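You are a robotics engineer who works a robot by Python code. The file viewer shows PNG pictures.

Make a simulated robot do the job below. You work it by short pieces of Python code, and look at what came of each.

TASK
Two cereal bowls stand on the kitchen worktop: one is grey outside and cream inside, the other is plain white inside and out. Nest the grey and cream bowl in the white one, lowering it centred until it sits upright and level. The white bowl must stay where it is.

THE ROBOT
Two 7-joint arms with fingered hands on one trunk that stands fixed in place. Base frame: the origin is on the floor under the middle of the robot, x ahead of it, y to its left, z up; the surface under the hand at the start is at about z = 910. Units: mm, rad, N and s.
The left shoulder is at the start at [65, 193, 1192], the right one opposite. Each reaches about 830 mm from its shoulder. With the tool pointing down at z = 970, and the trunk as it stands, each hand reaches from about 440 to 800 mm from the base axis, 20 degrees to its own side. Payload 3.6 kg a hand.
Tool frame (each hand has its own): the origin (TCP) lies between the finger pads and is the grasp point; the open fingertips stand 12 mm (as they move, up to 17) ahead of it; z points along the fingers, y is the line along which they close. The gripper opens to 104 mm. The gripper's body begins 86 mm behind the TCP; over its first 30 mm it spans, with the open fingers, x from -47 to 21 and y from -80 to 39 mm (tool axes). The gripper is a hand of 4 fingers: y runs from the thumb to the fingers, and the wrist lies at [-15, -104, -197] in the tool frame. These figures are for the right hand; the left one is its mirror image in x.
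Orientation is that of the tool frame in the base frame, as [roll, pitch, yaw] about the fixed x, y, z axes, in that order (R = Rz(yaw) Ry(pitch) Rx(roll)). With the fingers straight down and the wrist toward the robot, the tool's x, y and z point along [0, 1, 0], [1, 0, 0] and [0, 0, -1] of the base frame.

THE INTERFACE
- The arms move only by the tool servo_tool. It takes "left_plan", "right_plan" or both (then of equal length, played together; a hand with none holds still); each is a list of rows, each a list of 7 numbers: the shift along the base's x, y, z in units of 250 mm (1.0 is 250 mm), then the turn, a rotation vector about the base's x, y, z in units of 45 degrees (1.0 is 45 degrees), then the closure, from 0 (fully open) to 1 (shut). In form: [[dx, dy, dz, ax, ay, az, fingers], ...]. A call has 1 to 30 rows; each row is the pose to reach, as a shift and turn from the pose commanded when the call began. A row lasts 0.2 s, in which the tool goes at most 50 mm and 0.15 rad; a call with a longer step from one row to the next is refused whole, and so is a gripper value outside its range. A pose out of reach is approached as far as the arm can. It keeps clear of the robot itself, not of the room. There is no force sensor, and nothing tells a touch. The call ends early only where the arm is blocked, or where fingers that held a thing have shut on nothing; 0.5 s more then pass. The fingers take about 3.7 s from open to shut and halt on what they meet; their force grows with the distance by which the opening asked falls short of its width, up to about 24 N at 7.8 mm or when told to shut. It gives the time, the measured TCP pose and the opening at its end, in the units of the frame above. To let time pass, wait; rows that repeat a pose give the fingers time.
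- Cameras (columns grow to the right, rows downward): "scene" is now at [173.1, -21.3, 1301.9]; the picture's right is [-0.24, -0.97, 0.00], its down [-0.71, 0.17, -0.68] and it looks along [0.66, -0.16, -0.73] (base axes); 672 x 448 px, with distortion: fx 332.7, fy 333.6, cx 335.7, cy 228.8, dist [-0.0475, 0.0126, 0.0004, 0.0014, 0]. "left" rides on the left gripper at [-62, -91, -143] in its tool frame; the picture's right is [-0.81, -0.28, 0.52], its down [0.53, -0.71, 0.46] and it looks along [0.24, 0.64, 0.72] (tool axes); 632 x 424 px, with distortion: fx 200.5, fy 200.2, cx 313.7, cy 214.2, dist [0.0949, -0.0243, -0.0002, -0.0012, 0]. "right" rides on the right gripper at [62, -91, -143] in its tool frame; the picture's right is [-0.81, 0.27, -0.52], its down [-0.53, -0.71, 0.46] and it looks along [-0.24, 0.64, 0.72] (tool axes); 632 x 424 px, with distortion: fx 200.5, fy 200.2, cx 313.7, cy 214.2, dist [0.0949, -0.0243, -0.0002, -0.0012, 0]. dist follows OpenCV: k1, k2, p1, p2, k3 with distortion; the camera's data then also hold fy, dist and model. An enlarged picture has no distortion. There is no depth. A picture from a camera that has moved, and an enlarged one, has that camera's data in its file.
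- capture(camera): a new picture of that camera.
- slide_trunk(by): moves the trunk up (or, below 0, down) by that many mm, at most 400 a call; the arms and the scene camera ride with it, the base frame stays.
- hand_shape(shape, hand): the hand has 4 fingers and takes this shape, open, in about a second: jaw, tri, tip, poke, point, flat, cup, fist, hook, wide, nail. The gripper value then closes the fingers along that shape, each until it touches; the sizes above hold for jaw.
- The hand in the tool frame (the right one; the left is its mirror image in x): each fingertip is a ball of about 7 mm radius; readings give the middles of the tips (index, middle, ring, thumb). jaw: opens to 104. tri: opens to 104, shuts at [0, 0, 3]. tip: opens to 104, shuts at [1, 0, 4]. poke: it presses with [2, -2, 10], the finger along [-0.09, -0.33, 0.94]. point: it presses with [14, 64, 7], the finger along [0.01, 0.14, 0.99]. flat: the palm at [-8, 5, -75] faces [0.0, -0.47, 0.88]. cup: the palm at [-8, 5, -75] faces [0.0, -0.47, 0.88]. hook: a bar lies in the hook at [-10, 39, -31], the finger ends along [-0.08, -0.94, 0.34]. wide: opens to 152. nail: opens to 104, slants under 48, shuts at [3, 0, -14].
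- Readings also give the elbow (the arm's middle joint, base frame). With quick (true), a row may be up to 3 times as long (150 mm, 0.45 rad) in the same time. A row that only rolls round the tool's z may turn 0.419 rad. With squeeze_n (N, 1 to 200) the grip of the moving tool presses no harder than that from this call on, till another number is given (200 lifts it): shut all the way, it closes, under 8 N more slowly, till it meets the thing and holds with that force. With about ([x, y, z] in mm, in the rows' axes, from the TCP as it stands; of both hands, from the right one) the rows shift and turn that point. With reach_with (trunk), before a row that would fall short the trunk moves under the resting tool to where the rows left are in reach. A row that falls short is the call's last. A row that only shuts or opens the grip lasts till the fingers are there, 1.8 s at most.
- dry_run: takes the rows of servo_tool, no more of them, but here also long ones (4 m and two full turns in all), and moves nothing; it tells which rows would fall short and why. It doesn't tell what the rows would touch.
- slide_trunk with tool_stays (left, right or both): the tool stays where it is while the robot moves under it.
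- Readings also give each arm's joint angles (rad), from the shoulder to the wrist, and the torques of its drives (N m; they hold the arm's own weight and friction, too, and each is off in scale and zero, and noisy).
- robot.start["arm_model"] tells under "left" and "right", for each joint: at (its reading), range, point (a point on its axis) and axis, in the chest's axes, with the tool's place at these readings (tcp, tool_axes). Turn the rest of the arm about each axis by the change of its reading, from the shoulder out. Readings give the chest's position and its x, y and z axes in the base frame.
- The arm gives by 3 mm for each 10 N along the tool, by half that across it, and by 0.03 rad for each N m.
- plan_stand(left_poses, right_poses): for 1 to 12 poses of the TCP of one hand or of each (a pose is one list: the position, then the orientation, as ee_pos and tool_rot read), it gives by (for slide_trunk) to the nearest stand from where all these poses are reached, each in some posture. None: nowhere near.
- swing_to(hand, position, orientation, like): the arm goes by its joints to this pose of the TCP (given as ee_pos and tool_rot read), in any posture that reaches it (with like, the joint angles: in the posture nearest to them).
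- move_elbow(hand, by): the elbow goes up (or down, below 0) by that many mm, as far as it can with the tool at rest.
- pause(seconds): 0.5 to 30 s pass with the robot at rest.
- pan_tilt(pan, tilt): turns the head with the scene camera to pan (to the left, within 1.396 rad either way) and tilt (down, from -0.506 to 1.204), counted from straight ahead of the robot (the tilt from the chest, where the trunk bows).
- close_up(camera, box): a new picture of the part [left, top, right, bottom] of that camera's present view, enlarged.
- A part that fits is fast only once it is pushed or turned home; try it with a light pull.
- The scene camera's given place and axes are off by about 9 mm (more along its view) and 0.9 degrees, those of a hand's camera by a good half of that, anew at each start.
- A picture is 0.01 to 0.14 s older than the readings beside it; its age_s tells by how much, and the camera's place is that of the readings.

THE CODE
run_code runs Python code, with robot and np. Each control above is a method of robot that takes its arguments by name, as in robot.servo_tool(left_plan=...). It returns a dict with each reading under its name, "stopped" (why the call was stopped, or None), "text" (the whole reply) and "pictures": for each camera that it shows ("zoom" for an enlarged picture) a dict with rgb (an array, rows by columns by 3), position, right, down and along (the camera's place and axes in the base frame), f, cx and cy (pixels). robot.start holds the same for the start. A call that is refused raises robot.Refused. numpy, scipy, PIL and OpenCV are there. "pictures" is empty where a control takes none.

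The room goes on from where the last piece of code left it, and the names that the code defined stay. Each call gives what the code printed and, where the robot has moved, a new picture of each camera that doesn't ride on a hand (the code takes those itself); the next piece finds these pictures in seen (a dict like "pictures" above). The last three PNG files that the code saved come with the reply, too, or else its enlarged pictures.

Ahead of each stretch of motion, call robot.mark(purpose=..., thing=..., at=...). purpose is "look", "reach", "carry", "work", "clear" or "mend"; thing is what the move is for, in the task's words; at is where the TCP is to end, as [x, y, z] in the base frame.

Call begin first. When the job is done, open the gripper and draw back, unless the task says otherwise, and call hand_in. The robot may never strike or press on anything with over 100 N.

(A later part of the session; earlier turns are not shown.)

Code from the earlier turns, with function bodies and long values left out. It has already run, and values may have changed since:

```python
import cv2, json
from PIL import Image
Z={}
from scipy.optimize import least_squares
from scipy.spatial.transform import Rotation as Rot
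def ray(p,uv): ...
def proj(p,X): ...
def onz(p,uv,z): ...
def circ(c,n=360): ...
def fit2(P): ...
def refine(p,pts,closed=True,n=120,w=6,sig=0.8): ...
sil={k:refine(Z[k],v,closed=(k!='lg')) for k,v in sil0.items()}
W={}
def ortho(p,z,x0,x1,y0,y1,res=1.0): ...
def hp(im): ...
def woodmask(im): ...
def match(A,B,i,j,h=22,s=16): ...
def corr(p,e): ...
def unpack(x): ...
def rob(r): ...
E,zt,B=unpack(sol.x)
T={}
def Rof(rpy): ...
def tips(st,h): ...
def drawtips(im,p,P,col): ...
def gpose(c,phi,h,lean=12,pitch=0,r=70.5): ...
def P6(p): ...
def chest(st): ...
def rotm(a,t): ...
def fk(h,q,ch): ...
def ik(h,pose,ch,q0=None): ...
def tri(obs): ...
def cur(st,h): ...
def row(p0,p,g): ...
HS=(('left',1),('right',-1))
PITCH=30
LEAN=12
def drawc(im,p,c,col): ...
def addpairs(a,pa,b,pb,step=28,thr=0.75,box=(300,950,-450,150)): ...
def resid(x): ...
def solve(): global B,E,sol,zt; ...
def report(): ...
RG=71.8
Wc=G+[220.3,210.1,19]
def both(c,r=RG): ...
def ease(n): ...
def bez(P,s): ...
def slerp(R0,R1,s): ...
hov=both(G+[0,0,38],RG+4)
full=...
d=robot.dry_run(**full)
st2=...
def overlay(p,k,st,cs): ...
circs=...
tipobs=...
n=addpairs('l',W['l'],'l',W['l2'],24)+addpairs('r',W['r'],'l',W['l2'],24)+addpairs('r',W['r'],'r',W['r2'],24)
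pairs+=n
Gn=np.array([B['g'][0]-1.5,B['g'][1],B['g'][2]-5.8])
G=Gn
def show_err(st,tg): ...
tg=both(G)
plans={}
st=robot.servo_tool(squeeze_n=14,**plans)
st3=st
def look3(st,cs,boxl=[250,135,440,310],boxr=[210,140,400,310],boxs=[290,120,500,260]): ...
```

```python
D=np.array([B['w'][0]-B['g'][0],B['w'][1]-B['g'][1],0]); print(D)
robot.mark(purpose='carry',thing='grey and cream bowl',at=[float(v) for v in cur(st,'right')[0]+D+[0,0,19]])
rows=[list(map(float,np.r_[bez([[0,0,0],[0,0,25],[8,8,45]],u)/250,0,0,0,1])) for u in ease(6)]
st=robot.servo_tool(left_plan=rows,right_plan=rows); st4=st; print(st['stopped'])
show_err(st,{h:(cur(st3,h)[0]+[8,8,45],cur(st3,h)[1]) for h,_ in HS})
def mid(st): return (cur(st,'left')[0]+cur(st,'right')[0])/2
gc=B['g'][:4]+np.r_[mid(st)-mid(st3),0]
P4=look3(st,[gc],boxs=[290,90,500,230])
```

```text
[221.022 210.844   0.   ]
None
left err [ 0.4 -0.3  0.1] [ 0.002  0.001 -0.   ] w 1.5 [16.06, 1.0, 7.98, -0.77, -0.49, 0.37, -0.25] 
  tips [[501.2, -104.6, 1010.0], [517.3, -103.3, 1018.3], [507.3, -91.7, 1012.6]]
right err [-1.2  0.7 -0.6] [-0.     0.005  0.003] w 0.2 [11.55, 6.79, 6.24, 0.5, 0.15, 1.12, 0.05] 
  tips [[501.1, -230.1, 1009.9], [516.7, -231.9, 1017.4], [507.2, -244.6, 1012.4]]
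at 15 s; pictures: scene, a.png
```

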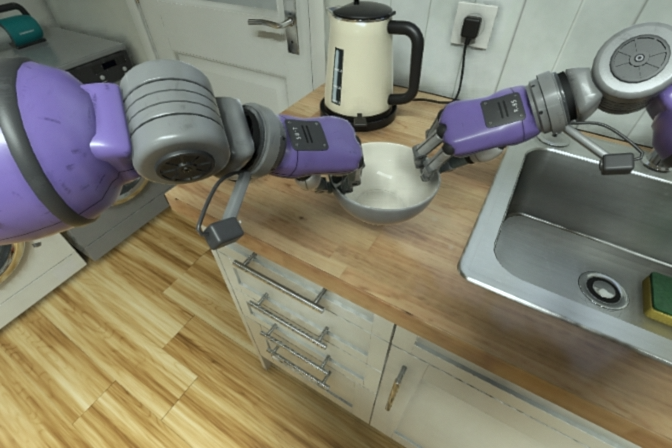

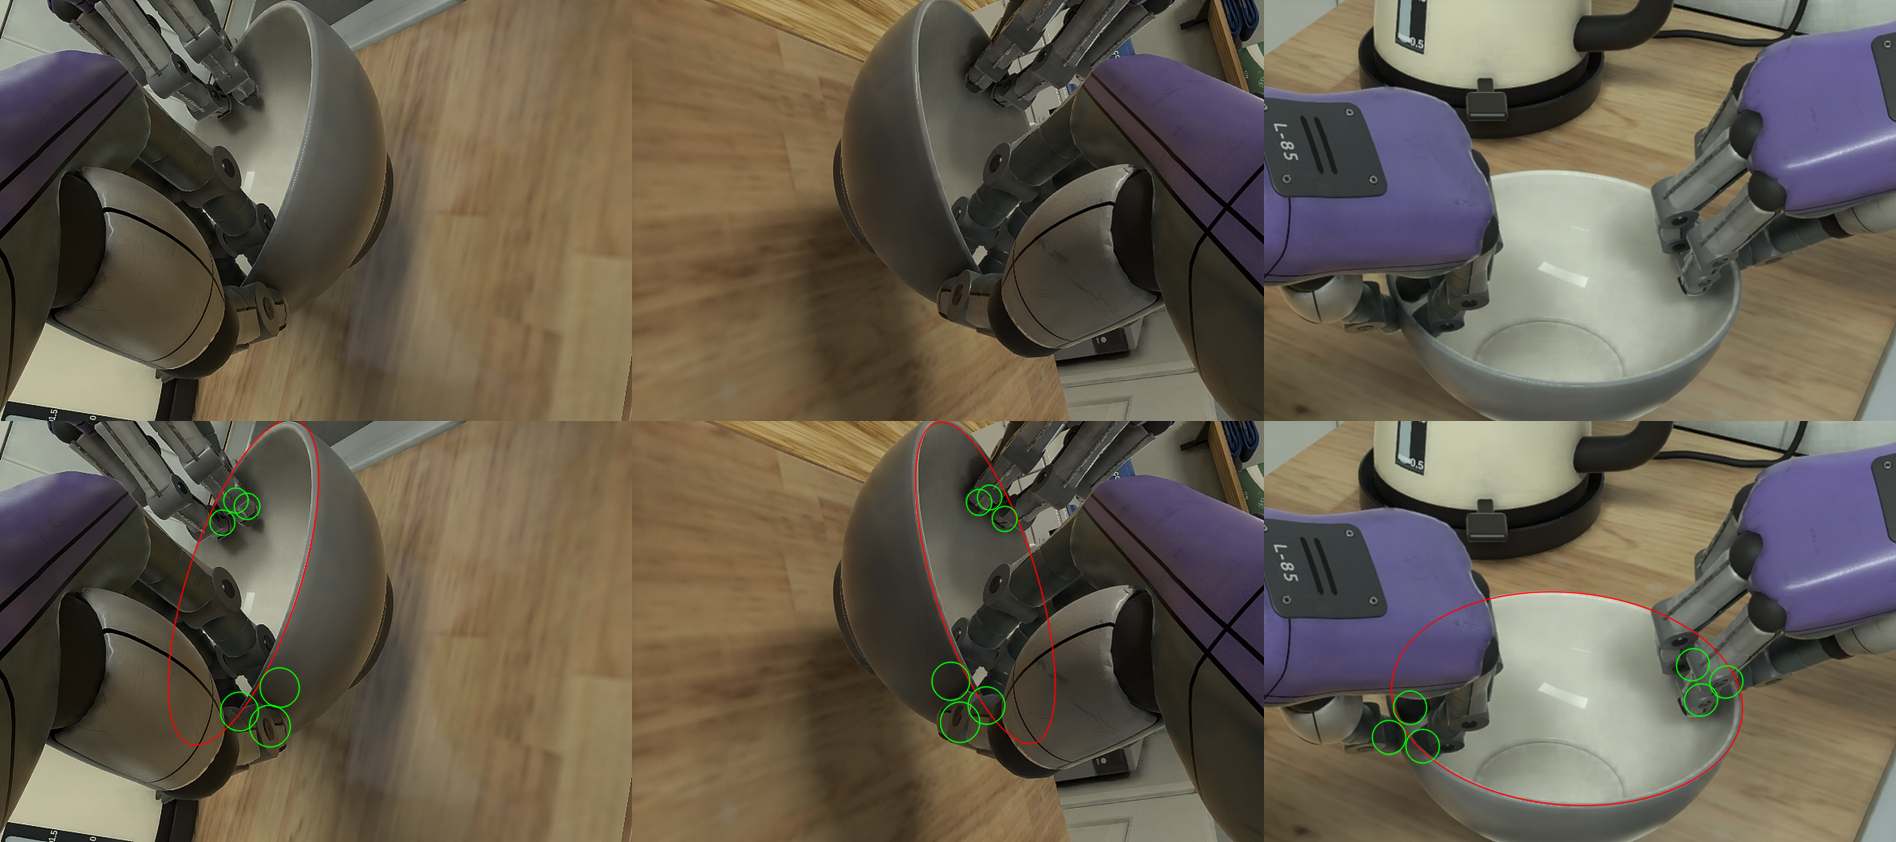

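```python
o=mid(st)-mid(st3)
ctrl=[o,D*0.2+[0,0,110],D*0.95+[0,0,115],D+[0,0,80]]
rows=[list(map(float,np.r_[(bez(ctrl,u)-o)/250,0,0,0,1])) for u in ease(20)]
d=robot.dry_run(left_plan=rows+[list(map(float,np.r_[(D+[0,0,12]-o)/250,0,0,0,1]))],right_plan=rows+[list(map(float,np.r_[(D+[0,0,12]-o)/250,0,0,0,1]))]); print(d['text'])
if d['text'].startswith('every row is in reach'):
    st=robot.servo_tool(left_plan=rows,right_plan=rows); st5=st; print(st['text'])
    show_err(st,{h:(cur(st3,h)[0]+ctrl[-1],cur(st3,h)[1]) for h,_ in HS})
    gc=B['g'][:4]+np.r_[mid(st)-mid(st3),0]
    P5=look3(st,[gc,B['w'][:4]],boxl=[270,125,480,310],boxr=[150,125,360,310],boxs=[150,60,310,195])
```

```text
every row is in reach
left fingertips at the last pose, as now bent (base frame): [[714.0, 97.0, 978.0], [730.0, 99.0, 987.0], [709.0, 124.0, 1051.0], [720.0, 111.0, 981.0]]
right fingertips at the last pose, as now bent (base frame): [[715.0, -28.0, 977.0], [731.0, -31.0, 986.0], [710.0, -57.0, 1050.0], [721.0, -43.0, 980.0]]
clock: 19.0
left_ee_pos: [720.9, 106.2, 1050.9]
left_tool_rot: [2.896, -0.508, 0.118]
left_gripper_width: 1.5
left_shape: tri
left_fingertips: [[-8.6, 6.1, 3.8], [9.5, 6.5, 4.5], [24.9, -3.3, -66.3], [-0.7, -6.0, 2.3]]
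left_joint angles: [1.939, 0.478, -1.292, 0.831, 2.096, -1.002, -1.555]
left_joint torques: [20.01, 2.86, 5.84, 0.59, 0.13, 0.6, -0.18]
left_elbow: [353.0, 306.9, 1171.9]
right_ee_pos: [720.8, -36.3, 1052.5]
right_tool_rot: [2.904, 0.511, 3.022]
right_gripper_width: 0.2
right_shape: tri
right_fingertips: [[7.8, 7.9, 5.0], [-8.5, 7.4, 4.5], [-25.5, -4.4, -66.3], [0.5, -6.1, 3.4]]
right_joint angles: [1.812, 0.309, -0.948, 0.862, 1.658, -1.051, -1.368]
right_joint torques: [22.56, 1.95, 4.5, 3.63, 0.19, 1.1, 0.11]
right_elbow: [365.7, -261.4, 1146.1]
left joints allow a turn about the tool's z of: [0.349, -0.524]
right joints allow a turn about the tool's z of: [3.142, -0.349]
trunk travel left (down, up): [-424.0, 112.0]
chest position: [47.3, 0.1, 1201.8]
chest axes: [[0.8979, 0.0, -0.4402], [0.0, 1.0, 0.0], [0.4402, 0.0, 0.8979]]
head pan, tilt: [-0.243, 0.817]
left err [ 1.478  0.156 -0.1  ] [-0.001  0.002 -0.002] w 1.5 [20.01, 2.86, 5.84, 0.59, 0.13, 0.6, -0.18] 
  tips [[715.3, 98.6, 1044.8], [731.4, 100.0, 1053.1], [721.5, 111.6, 1047.3]]
right err [-0.522  0.656  1.4  ] [-0.002  0.005  0.003] w 0.2 [22.56, 1.95, 4.5, 3.63, 0.19, 1.1, 0.11] 
  tips [[716.6, -26.9, 1046.1], [730.4, -29.1, 1054.4], [722.1, -41.6, 1048.1]]
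at 19 s; pictures: scene, a.png
```

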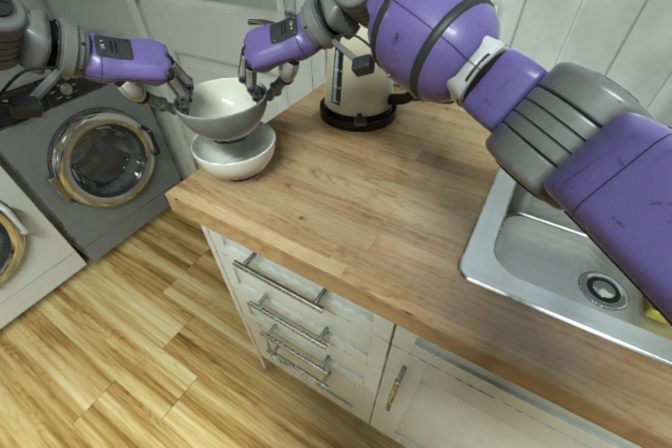

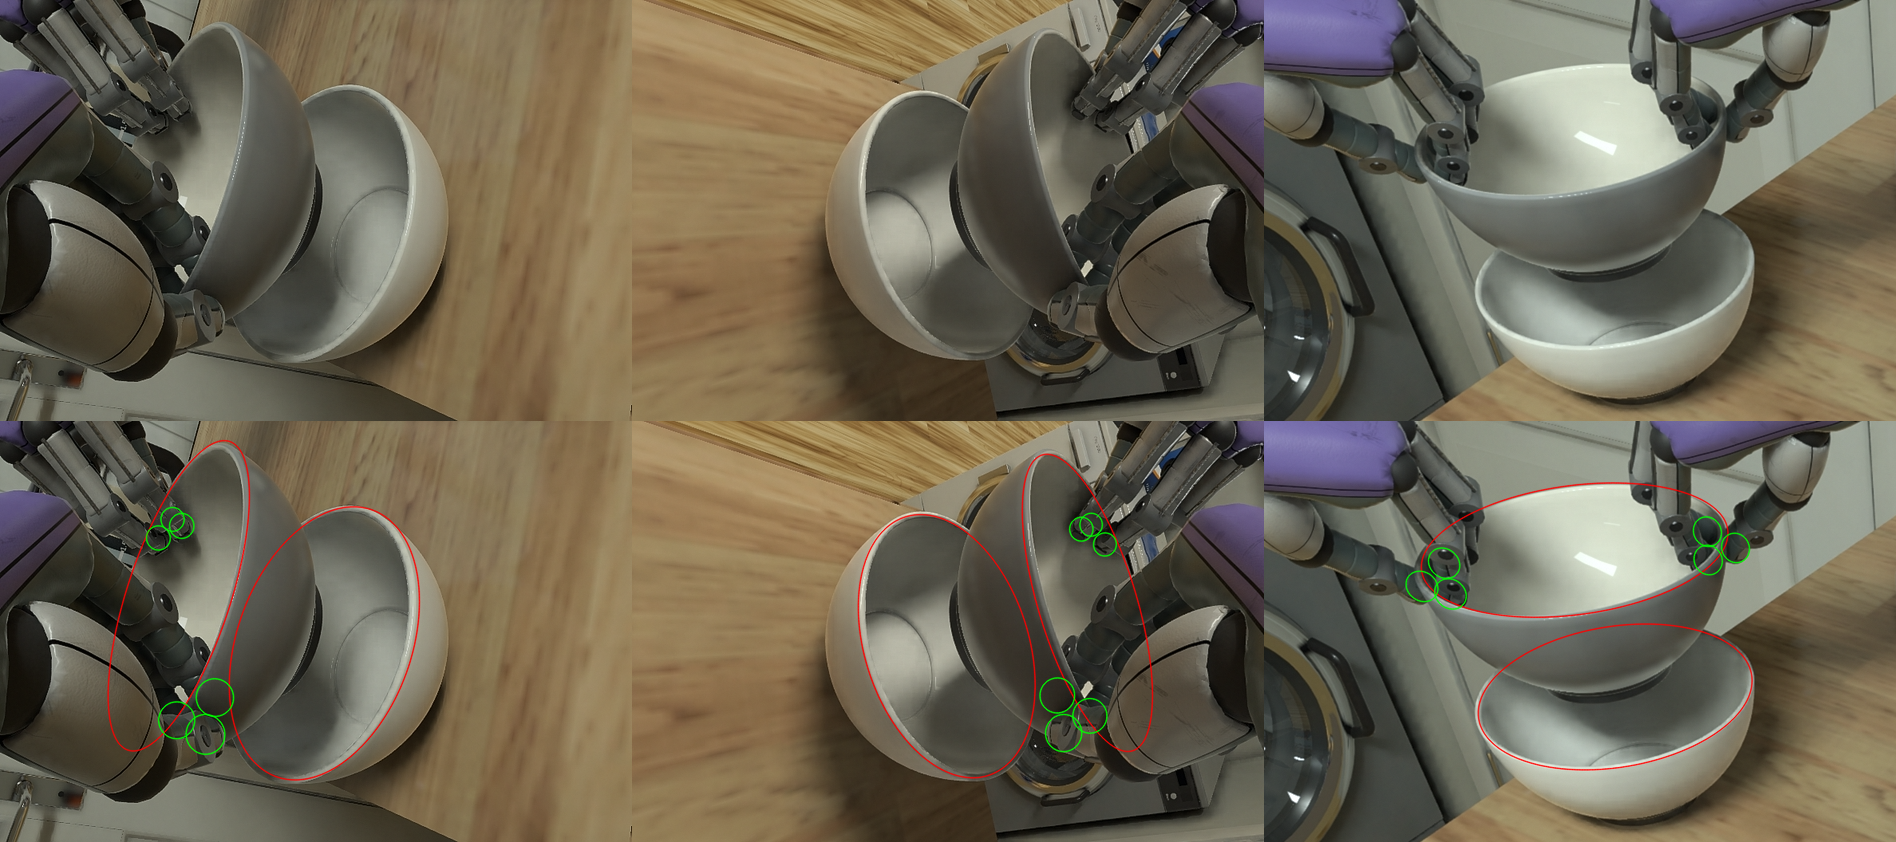

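```python
def fitrim(P,obs,c0,R=73.3,tilt=True):
    def f(x):
        n=np.array([x[3],x[4],1]) if tilt else np.array([0,0,1.]); n=n/np.linalg.norm(n); r=[]
        a=np.cross([0,1,0],n); a/=np.linalg.norm(a); b=np.cross(n,a); t=np.linspace(0,2*np.pi,1440,endpoint=False)[:,None]
        X=x[:3]+R*(np.cos(t)*a+np.sin(t)*b)
        for k,uv in obs.items():
            q=proj(corr(P[k],E[k]),X); uv=np.array(uv,float)
            i=((uv[:,None]-q[None])**2).sum(2).argmin(1); tt=q[(i+1)%1440]-q[i-1]; tt/=np.linalg.norm(tt,axis=1,keepdims=True)
            d=uv-q[i]; r.append(d[:,0]*tt[:,1]-d[:,1]*tt[:,0])
        return np.r_[np.concatenate(r),x[3:]]
    r=least_squares(f,np.r_[c0,0,0],loss='soft_l1',x_scale=[1,1,1,.01,.01]); return np.r_[r.x[:3],np.degrees(r.x[3:]),r.fun.std()]
og={'l':[(220,23),(237,36),(245,70),(245,120),(238,165),(222,220),(200,270),(190,48),(205,29)],
    'r':[(416,32),(402,47),(397,85),(399,125),(407,170),(424,225),(445,272),(435,39),(452,57)],
    's':[(153,148),(165,177),(200,193),(260,198),(330,190),(400,168),(445,138),(459,112),(445,87),(360,66),(300,68),(240,82)]}
ow={'l':[(320,94),(350,86),(380,97),(403,128),(413,175),(408,230),(388,283),(355,330),(320,355),(290,360),(260,349)],
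    'r':[(320,99),(290,92),(262,103),(239,138),(230,185),(236,240),(255,290),(285,332),(320,355),(350,359),(378,347)],
    's':[(214,292),(228,322),(270,343),(330,348),(400,335),(455,305),(488,258),(475,228),(235,252)]}
for tilt in (True,False):
    fg=fitrim(P5,og,gc[:3],tilt=tilt); fw=fitrim(P5,ow,B['w'][:3],tilt=tilt); print(fg,fw,fg-fw)
print(gc)
```

```text
[ 723.798   37.172 1058.202    1.24     0.643    1.83 ] [723.917  33.533 976.946   0.691   0.043   1.404] [-0.119  3.639 81.256  0.549  0.6    0.426]
[ 723.809   37.952 1058.945    0.       0.       2.517] [724.058  33.513 977.287   0.      0.      1.498] [-0.249  4.439 81.658  0.     0.     1.019]
[ 722.726   34.27  1059.      73.411]
at 19 s; pictures: none, as the robot has not moved
```

```python
for k in 'lrs':
    a=fitrim(P5,{k:og[k]},gc[:3],tilt=False); b=fitrim(P5,{k:ow[k]},B['w'][:3],tilt=False); print(k,a,b,(a-b)[:3])
dd=np.array([0,-2.8,-51.])
rows=[list(map(float,np.r_[bez([[0,0,0],[0,dd[1],-22],dd],u)/250,0,0,0,1])) for u in ease(8)]
st=robot.servo_tool(left_plan=rows,right_plan=rows); st6=st; print(st['stopped'])
show_err(st,{h:(cur(st5,h)[0]+dd,cur(st5,h)[1]) for h,_ in HS})
gc=np.r_[fg[:3]+mid(st)-mid(st5),73.3]; wc=np.r_[fw[:3],73.3]
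BX=dict(boxl=[290,125,460,300],boxr=[170,125,340,300],boxs=[170,85,290,190])
P6=look3(st,[gc,wc],**BX)
```

```text
l [ 721.37    47.95  1063.561    0.       0.       1.52 ] [723.801  34.335 978.387   0.      0.      0.781] [-2.432 13.615 85.174]
r [ 723.275   33.641 1061.358    0.       0.       0.56 ] [721.886  30.9   981.041   0.      0.      0.821] [ 1.389  2.741 80.317]
s [ 726.339   37.633 1056.275    0.       0.       1.981] [720.868  33.559 978.074   0.      0.      1.15 ] [ 5.471  4.074 78.202]
None
left err [-0.5  0.1  0.4] [ 0.001 -0.001  0.   ] w 2.0 [19.89, 3.03, 6.11, 0.34, 0.08, 0.56, -0.24] 
  tips [[714.8, 96.0, 994.2], [730.9, 97.3, 1002.5], [721.7, 110.5, 996.7]]
right err [-0.1  0.7 -1.4] [ 0.001 -0.002 -0.001] w 0.6 [22.32, 2.4, 4.48, 3.76, 0.03, 1.27, 0.1] 
  tips [[716.5, -29.0, 993.7], [731.3, -31.8, 1003.8], [722.0, -43.7, 995.7]]
at 21 s; pictures: scene, a.png
```

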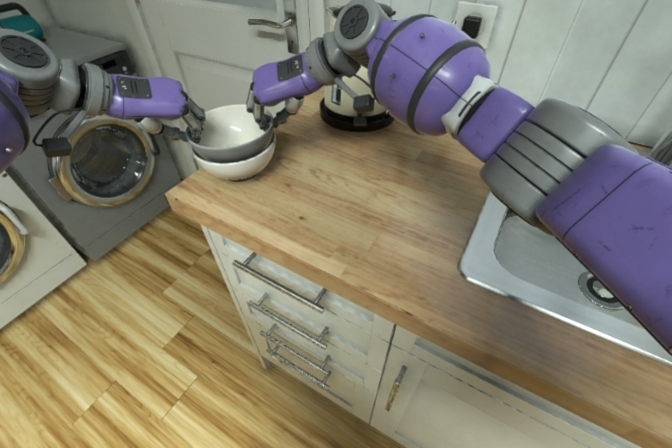

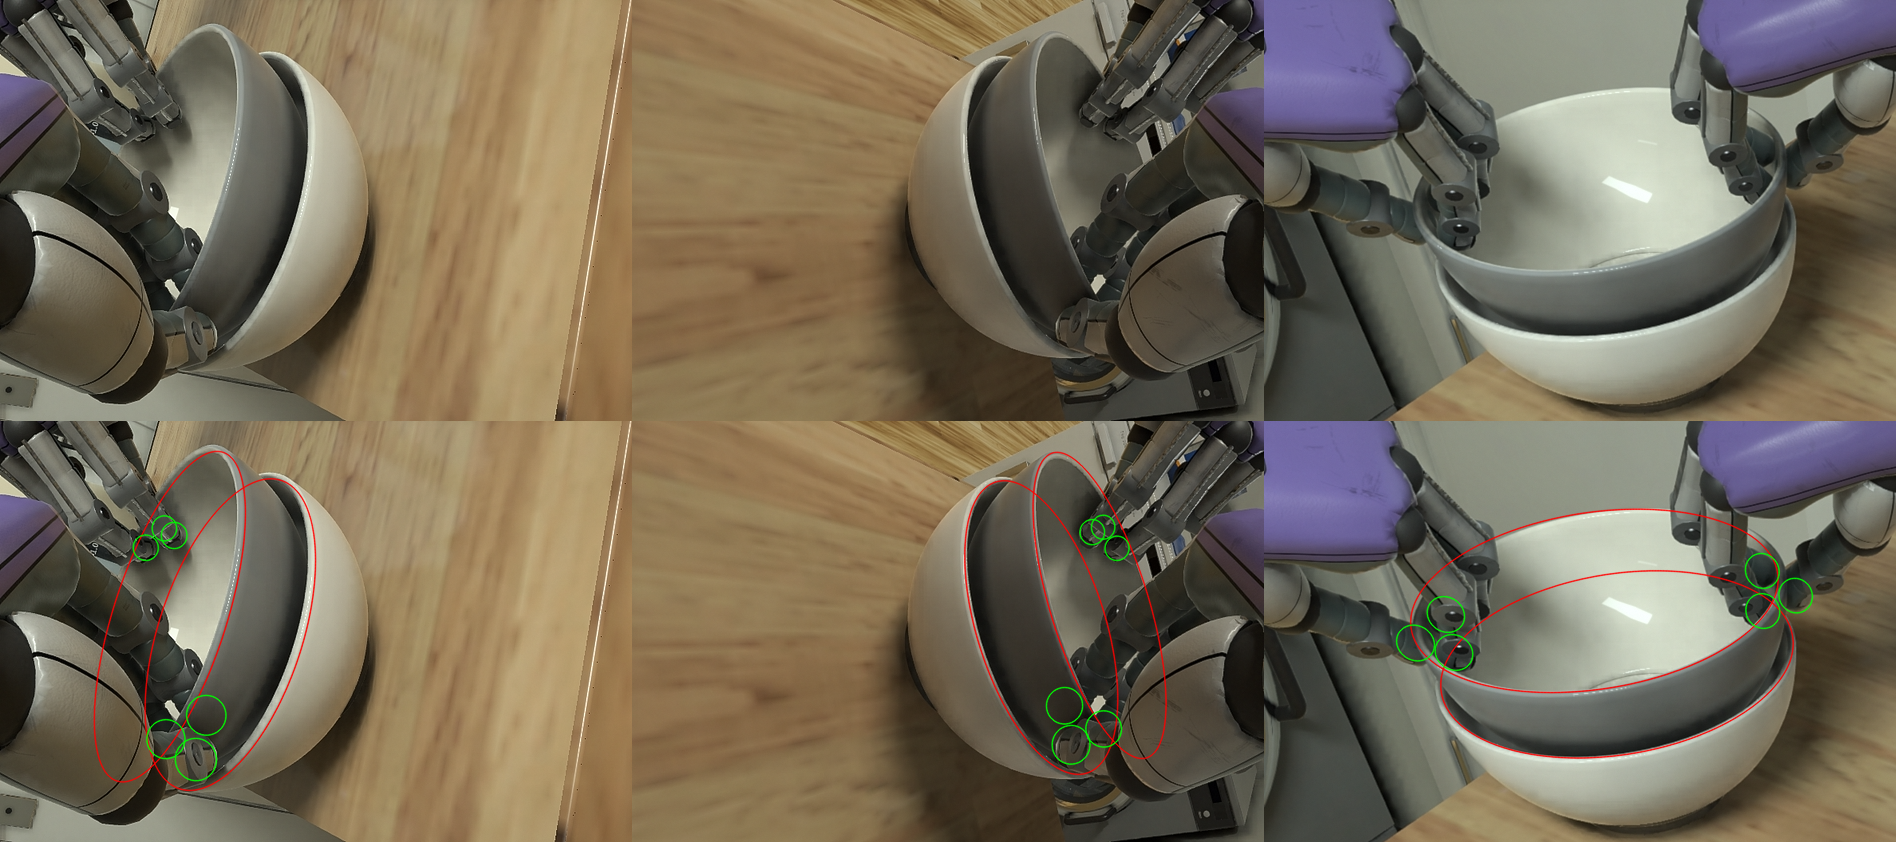

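```python
og={'l':[(185,42),(200,30),(218,27),(233,42),(241,80),(241,120),(234,175),(218,228),(200,270),(182,303)],
    'r':[(455,59),(440,42),(422,34),(409,46),(402,85),(404,130),(413,180),(429,230),(445,265),(459,290)],
    's':[(153,205),(165,240),(205,264),(270,273),(350,269),(420,249),(480,214),(516,175),(519,145),(440,94),(380,90),(310,96),(250,113)]}
ow={'l':[(266,53),(285,58),(302,82),(311,125),(306,185),(288,245),(262,297),(232,342),(205,365)],
    'r':[(372,57),(354,64),(338,90),(332,130),(337,185),(353,240),(377,290),(405,330),(430,351)],
    's':[(174,265),(186,299),(230,327),(300,337),(380,329),(450,305),(505,268),(528,230),(526,207)]}
def rimres(p,x,uv,R=73.3):
    n=np.array([x[3],x[4],1]); n=n/np.linalg.norm(n)
    a=np.cross([0,1,0],n); a/=np.linalg.norm(a); b=np.cross(n,a); t=np.linspace(0,2*np.pi,1440,endpoint=False)[:,None]
    q=proj(p,x[:3]+R*(np.cos(t)*a+np.sin(t)*b)); uv=np.array(uv,float)
    i=((uv[:,None]-q[None])**2).sum(2).argmin(1); tt=q[(i+1)%1440]-q[i-1]; tt/=np.linalg.norm(tt,axis=1,keepdims=True)
    d=uv-q[i]; return d[:,0]*tt[:,1]-d[:,1]*tt[:,0]
def relfit(P,og,ow,w0,dz):
    ks=list(og)
    def f(x):
        r=[x[5:]]
        for i,k in enumerate(ks):
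            p=corr(corr(P[k],E[k]),x[5+6*i:11+6*i]*[2,2,2,.006,.006,.006])
            r+=[rimres(p,np.r_[w0+x[:3],x[3:5]],og[k]),rimres(p,np.r_[w0,0,0],ow[k])]
        return np.concatenate(r)
    r=least_squares(f,np.r_[0,0,dz,0,0,np.zeros(6*len(ks))],x_scale='jac')
    sd=np.sqrt(np.diag(np.linalg.inv(r.jac.T@r.jac)))
    print('offset',r.x[:3],'tilt deg',np.degrees(r.x[3:5]),'sd',sd[:3],np.degrees(sd[3:5]),'rms',r.fun.std()); return r.x
x=relfit(P6,og,ow,np.array([722.5,33.7,977.3]),30)
z=robot.close_up(camera='scene',box=[175,100,295,195])['pictures']['zoom']
Image.fromarray(np.hstack([Z['sw']['rgb'],z['rgb']])).save('b.png')
```

```text
offset [ 0.705 -0.42  27.857] tilt deg [0.304 1.355] sd [0.283 0.258 0.259] [0.199 0.167] rms 1.0050795219483328
at 21 s; pictures: b.png
```

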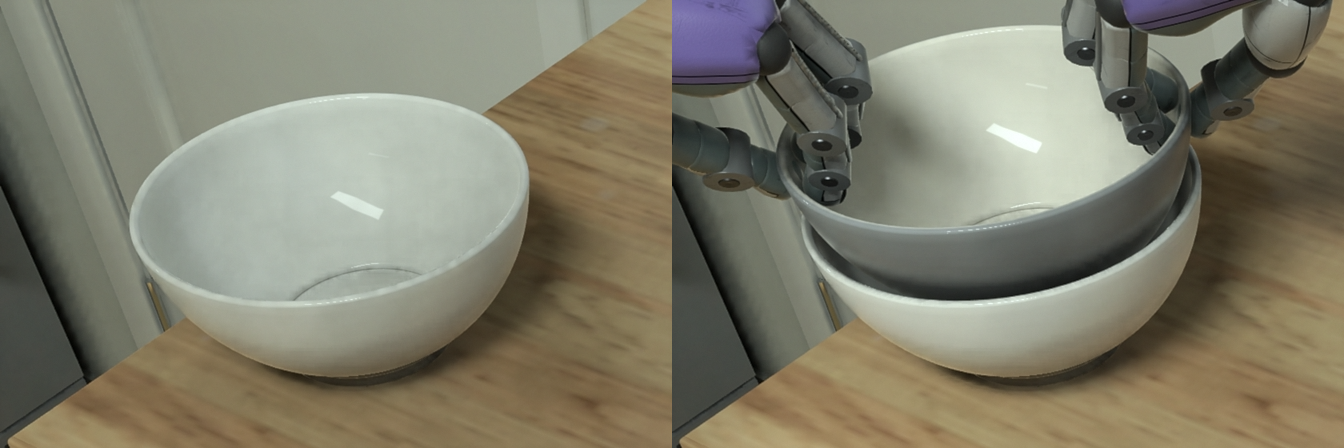

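```python
dl=np.array([-0.6,0.4,-10.2]); dr=np.array([-0.6,0.4,-11.8])
mk=lambda d,n:[list(map(float,np.r_[d*u/250,0,0,0,1])) for u in ease(n)]
st=robot.servo_tool(left_plan=mk(dl,5),right_plan=mk(dr,5)); st7=st; print(st['stopped'])
show_err(st,{'left':(cur(st6,'left')[0]+dl,cur(st6,'left')[1]),'right':(cur(st6,'right')[0]+dr,cur(st6,'right')[1])})
wc=np.array([722.5,33.7,977.3,73.3])
P7=look3(st,[wc+[0,0,17,0],wc],**BX)
```

```text
None
left err [-0.6 -0.9  5.3] [-0.004 -0.006  0.002] w 1.9 [14.87, 2.46, 3.1, -0.37, -0.55, -0.45, -0.15] 
  tips [[713.9, 93.9, 989.5], [729.7, 96.8, 997.7], [720.5, 110.0, 991.8]]
right err [0.8 0.9 6.8] [ 0.004 -0.006 -0.001] w 0.7 [16.03, 2.24, 2.55, 2.07, -0.6, -0.38, 0.23] 
  tips [[716.7, -27.6, 988.7], [731.5, -30.6, 998.9], [723.6, -42.2, 992.2]]
at 22 s; pictures: scene, a.png
```

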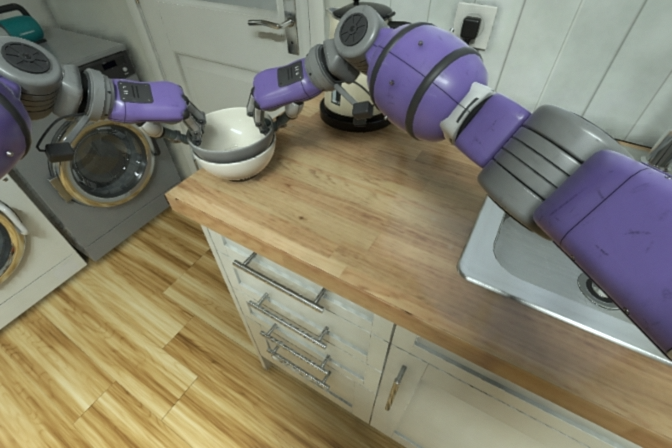

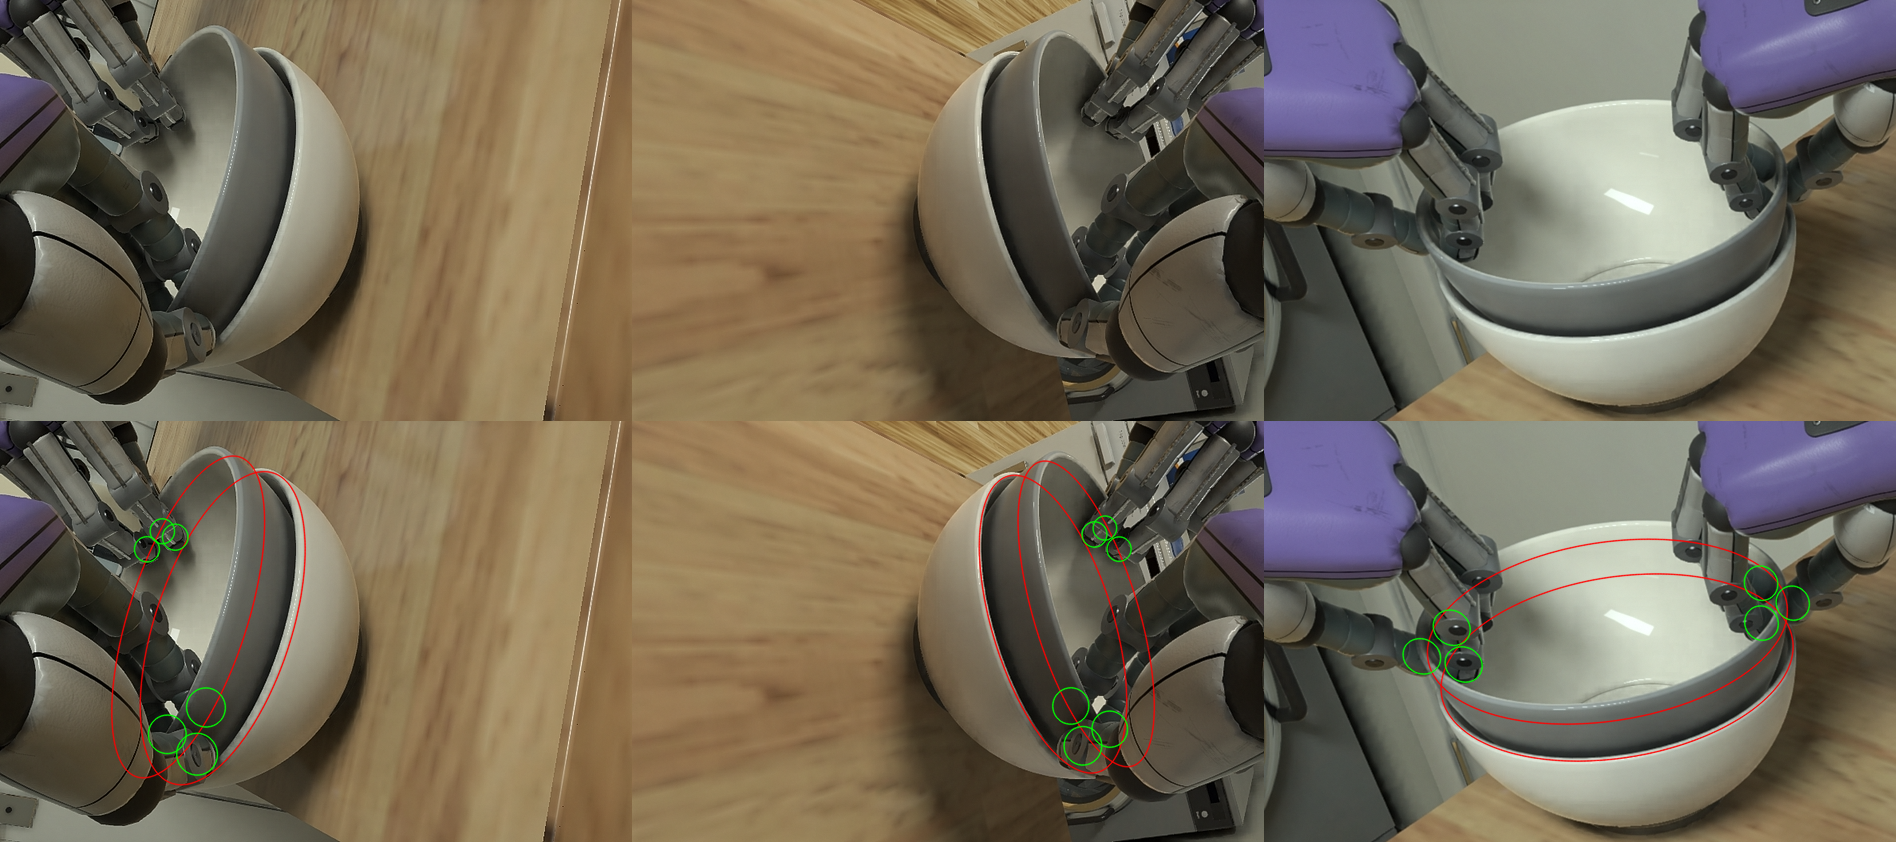

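```python
a=robot.close_up(camera='scene',box=[165,120,225,170])['pictures']['zoom']['rgb']
b=robot.close_up(camera='scene',box=[245,105,305,155])['pictures']['zoom']['rgb']
c=robot.close_up(camera='left',box=[295,235,365,290])['pictures']['zoom']['rgb']
d=robot.close_up(camera='right',box=[270,235,340,290])['pictures']['zoom']['rgb']
im=np.vstack([np.hstack([a[:421,:632],b[:421,:632]]),np.hstack([c,d])])
Image.fromarray((255*(im/255.)**0.7).astype(np.uint8)).save('b.png')
og={'l':[(185,45),(200,32),(218,29),(233,44),(241,82),(241,122),(234,175),(218,228),(200,270),(182,303)],
    'r':[(456,58),(441,41),(424,33),(411,45),(403,85),(405,130),(414,180),(429,230),(445,265),(459,290)],
    's':[(156,215),(168,251),(208,277),(272,286),(350,282),(420,263),(482,226),(518,187),(520,157),(440,105),(380,101),(310,107),(250,125)]}
ow={'l':[(258,49),(276,54),(292,80),(299,125),(294,185),(277,245),(252,297),(225,337)],
    'r':[(382,52),(367,58),(353,85),(347,130),(352,185),(368,240),(392,290),(416,326),(436,346)],
    's':[(174,268),(186,299),(230,327),(300,337),(380,329),(450,305),(505,268),(528,230)]}
x=relfit(P7,og,ow,wc[:3],23)
```

```text
offset [ 0.422 -0.291 22.999] tilt deg [0.019 0.731] sd [0.28  0.269 0.255] [0.204 0.168] rms 0.9894919326907121
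at 22 s; pictures: b.png
```

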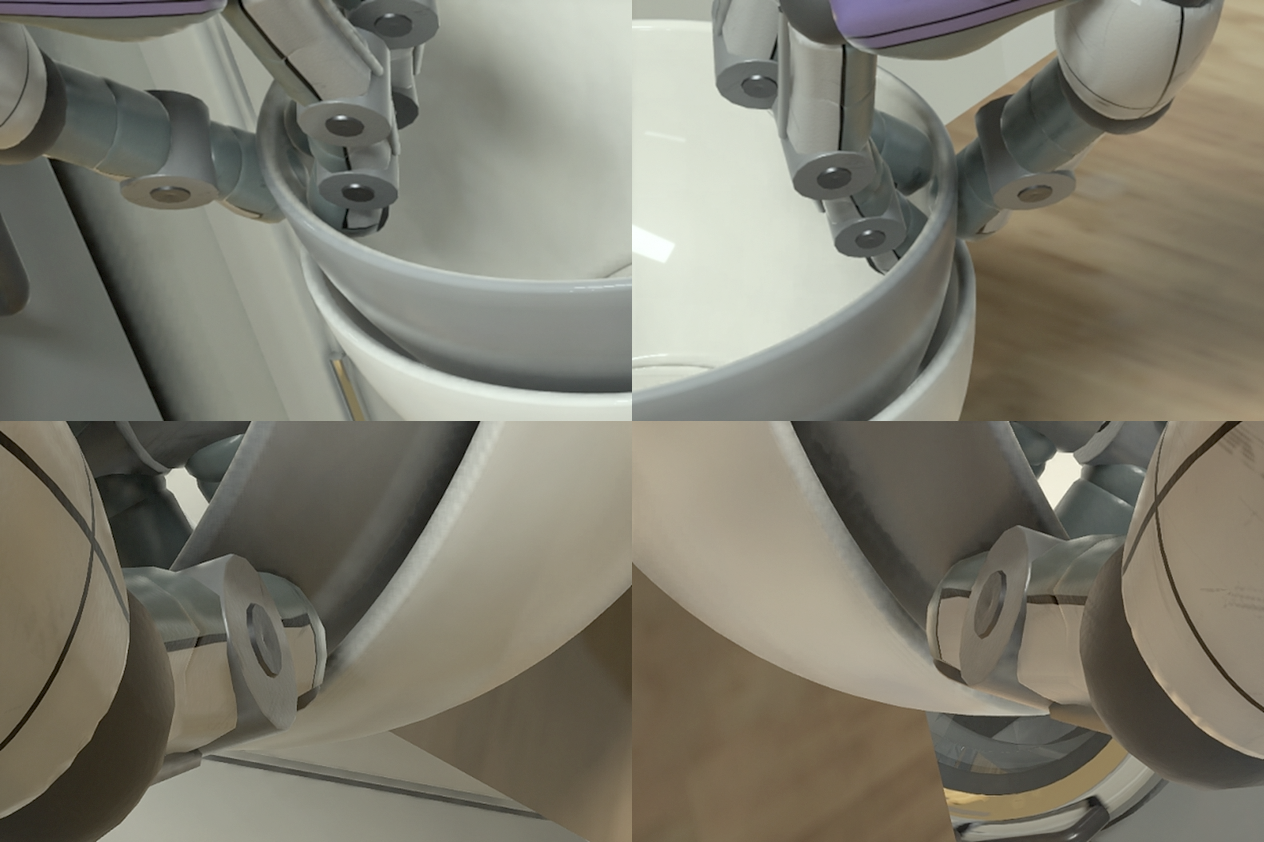

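```python
plans={}
for (h,s),up in zip(HS,(4.8,6.2)):
    rows=[[0,0,0.7*up/250,0,0,0,1.0],[0,0,up/250,0,0,0,0.95],[0,0,up/250,0,0,0,0.74]]
    ctrl=[[0,0,up],[0,0,70],[-20,s*25,115],[-120,s*110,135]]
    for i,u in enumerate(ease(14)):
        rows.append(list(map(float,np.r_[bez(ctrl,u)/250,0,0,0,0.74*(1-(i+1)/14)])))
    plans[h+'_plan']=rows
d=robot.dry_run(**plans); print(d['text'])
if d['text'].startswith('every row is in reach'):
    robot.mark(purpose='clear',thing='grey and cream bowl',at=[float(v) for v in cur(st,'right')[0]+[-120,-110,129]])
    st=robot.servo_tool(**plans); st8=st; print(st['text'])
    z=robot.close_up(camera='scene',box=[175,100,295,195])['pictures']['zoom']
    im=z['rgb'].copy()
    for q in sil['sw']: cv2.circle(im,tuple(np.round(q).astype(int)),1,(0,0,255),-1)
    drawc(im,corr(z,E['s']),wc+[0,0,23,0],(255,0,0))
    Image.fromarray(np.hstack([z['rgb'],im])).save('b.png')
    c1=robot.capture(camera='right')['pictures']['right']; c2=robot.capture(camera='left')['pictures']['left']
    Image.fromarray(np.hstack([c2['rgb'],c1['rgb']])).save('hands.png')
```

```text
every row is in reach
left fingertips at the last pose, as now bent (base frame): [[595.0, 205.0, 1120.0], [609.0, 207.0, 1128.0], [588.0, 232.0, 1193.0], [600.0, 220.0, 1123.0]]
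right fingertips at the last pose, as now bent (base frame): [[595.0, -140.0, 1118.0], [611.0, -143.0, 1127.0], [589.0, -168.0, 1191.0], [602.0, -155.0, 1121.0]]
clock: 26.9
left_ee_pos: [598.4, 213.9, 1126.3]
left_tool_rot: [2.897, -0.511, 0.121]
left_gripper_width: 99.1
left_shape: tri
left_fingertips: [[-8.9, 56.8, 3.1], [7.9, 59.2, 4.7], [24.6, -6.8, -56.3], [-0.6, -59.3, 1.4]]
left_joint angles: [2.019, 1.026, -1.278, 1.475, 2.138, -1.054, -1.333]
left_joint torques: [14.27, -0.1, 7.35, -0.27, 0.45, 0.38, -0.18]
left_elbow: [250.0, 445.1, 1198.8]
right_ee_pos: [599.6, -149.3, 1123.8]
right_tool_rot: [2.903, 0.514, 3.018]
right_gripper_width: 104.1
right_shape: tri
right_fingertips: [[8.7, 58.7, 2.5], [-9.3, 59.1, 3.3], [-24.8, -7.9, -56.2], [0.2, -58.7, 2.0]]
right_joint angles: [1.735, 0.845, -0.848, 1.574, 1.768, -1.161, -1.07]
right_joint torques: [16.82, 1.28, 5.41, 1.32, 0.4, 0.98, 0.1]
right_elbow: [285.0, -415.1, 1144.6]
left joints allow a turn about the tool's z of: [2.094, -0.698]
right joints allow a turn about the tool's z of: [3.491, -2.269]
trunk travel left (down, up): [-424.0, 112.0]
chest position: [47.3, 0.6, 1200.7]
chest axes: [[0.898, 0.0, -0.44], [0.0, 1.0, 0.0], [0.44, 0.0, 0.898]]
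head pan, tilt: [-0.243, 0.817]
at 27 s; pictures: scene, b.png, hands.png
```

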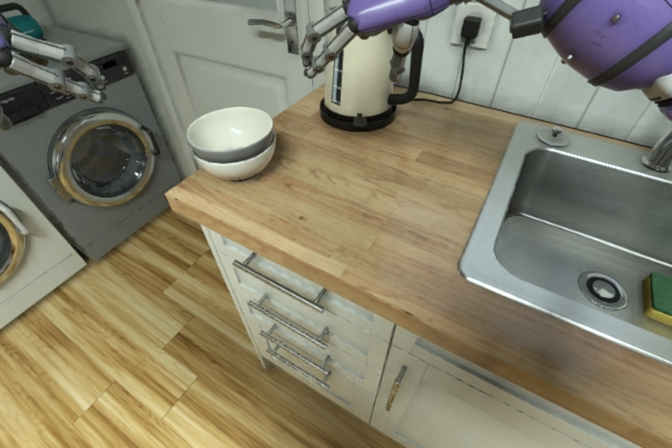

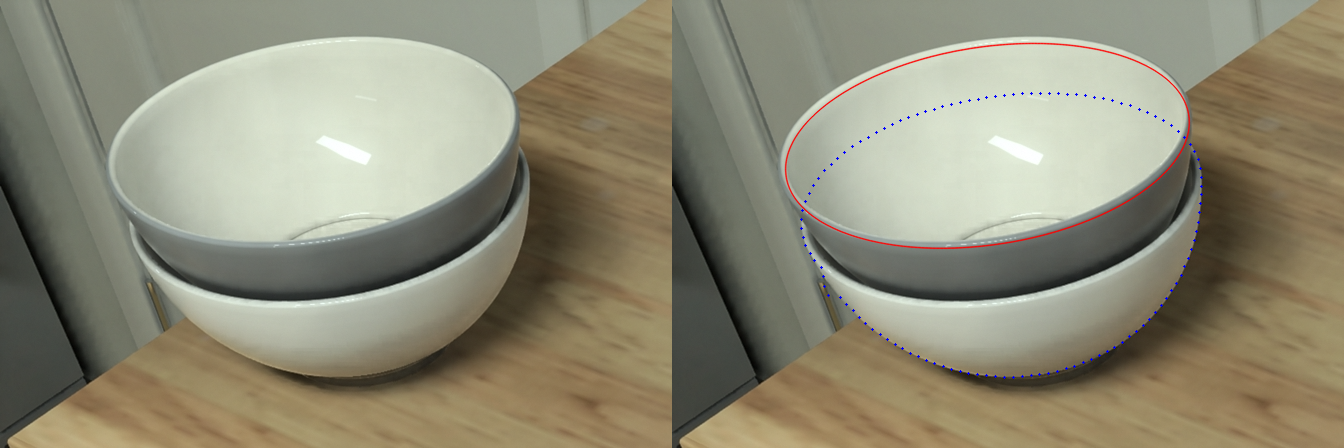

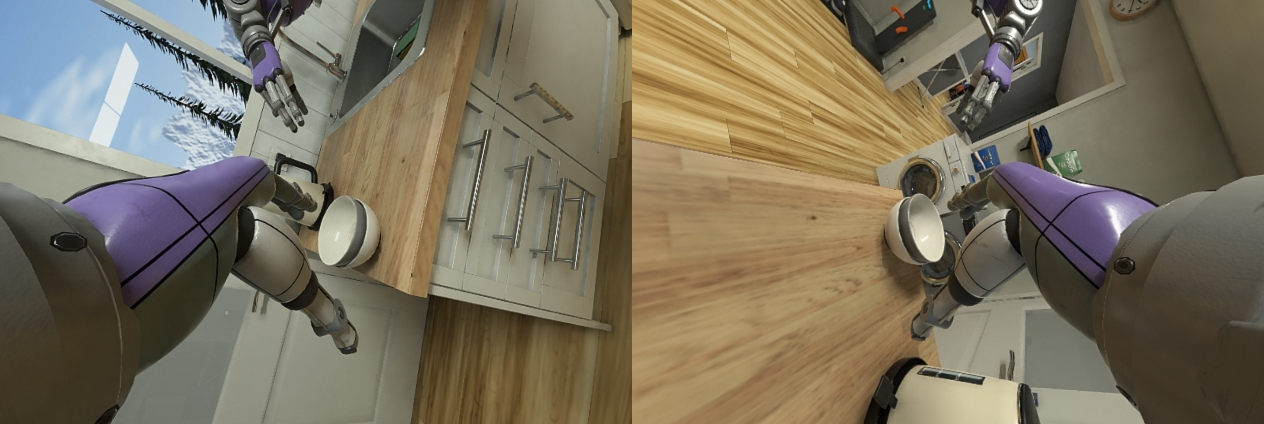

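```python
og={'s':[(109,168),(125,128),(175,84),(260,52),(355,39),(430,45),(490,70),(517,115),(503,155),(455,196),(390,226),(320,241),(250,245),(175,232),(125,203)]}
ow={'s':[(134,232),(148,261),(190,290),(260,304),(330,302),(400,287),(460,262),(513,216),(526,175)]}
x=relfit({'s':z},og,ow,wc[:3],23)
P8=look3(st,[wc+[0,0,23.5,0],wc],boxl=[295,185,405,280],boxr=[230,182,340,277],boxs=[175,98,295,190])
```

```text
offset [-3.687 -0.238 26.992] tilt deg [0.002 0.369] sd [1.815 0.334 1.14 ] [0.237 0.286] rms 0.4412906526540127
at 27 s; pictures: a.png
```

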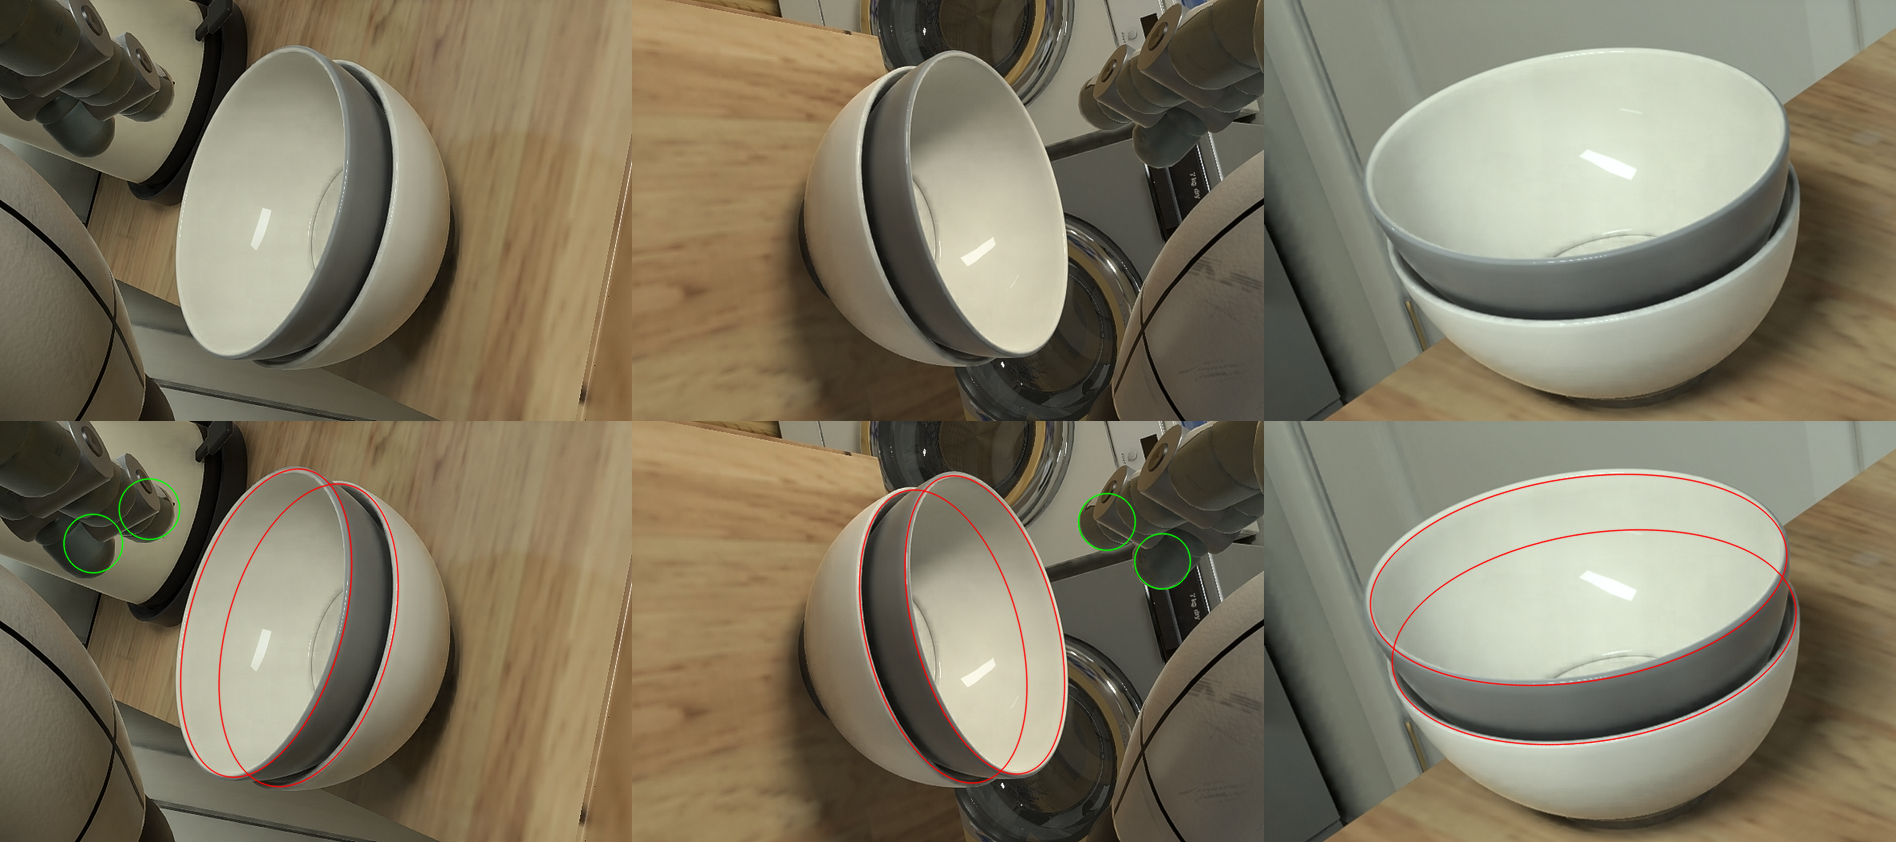

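Request:
hand_in()

```text
Handed in.
```

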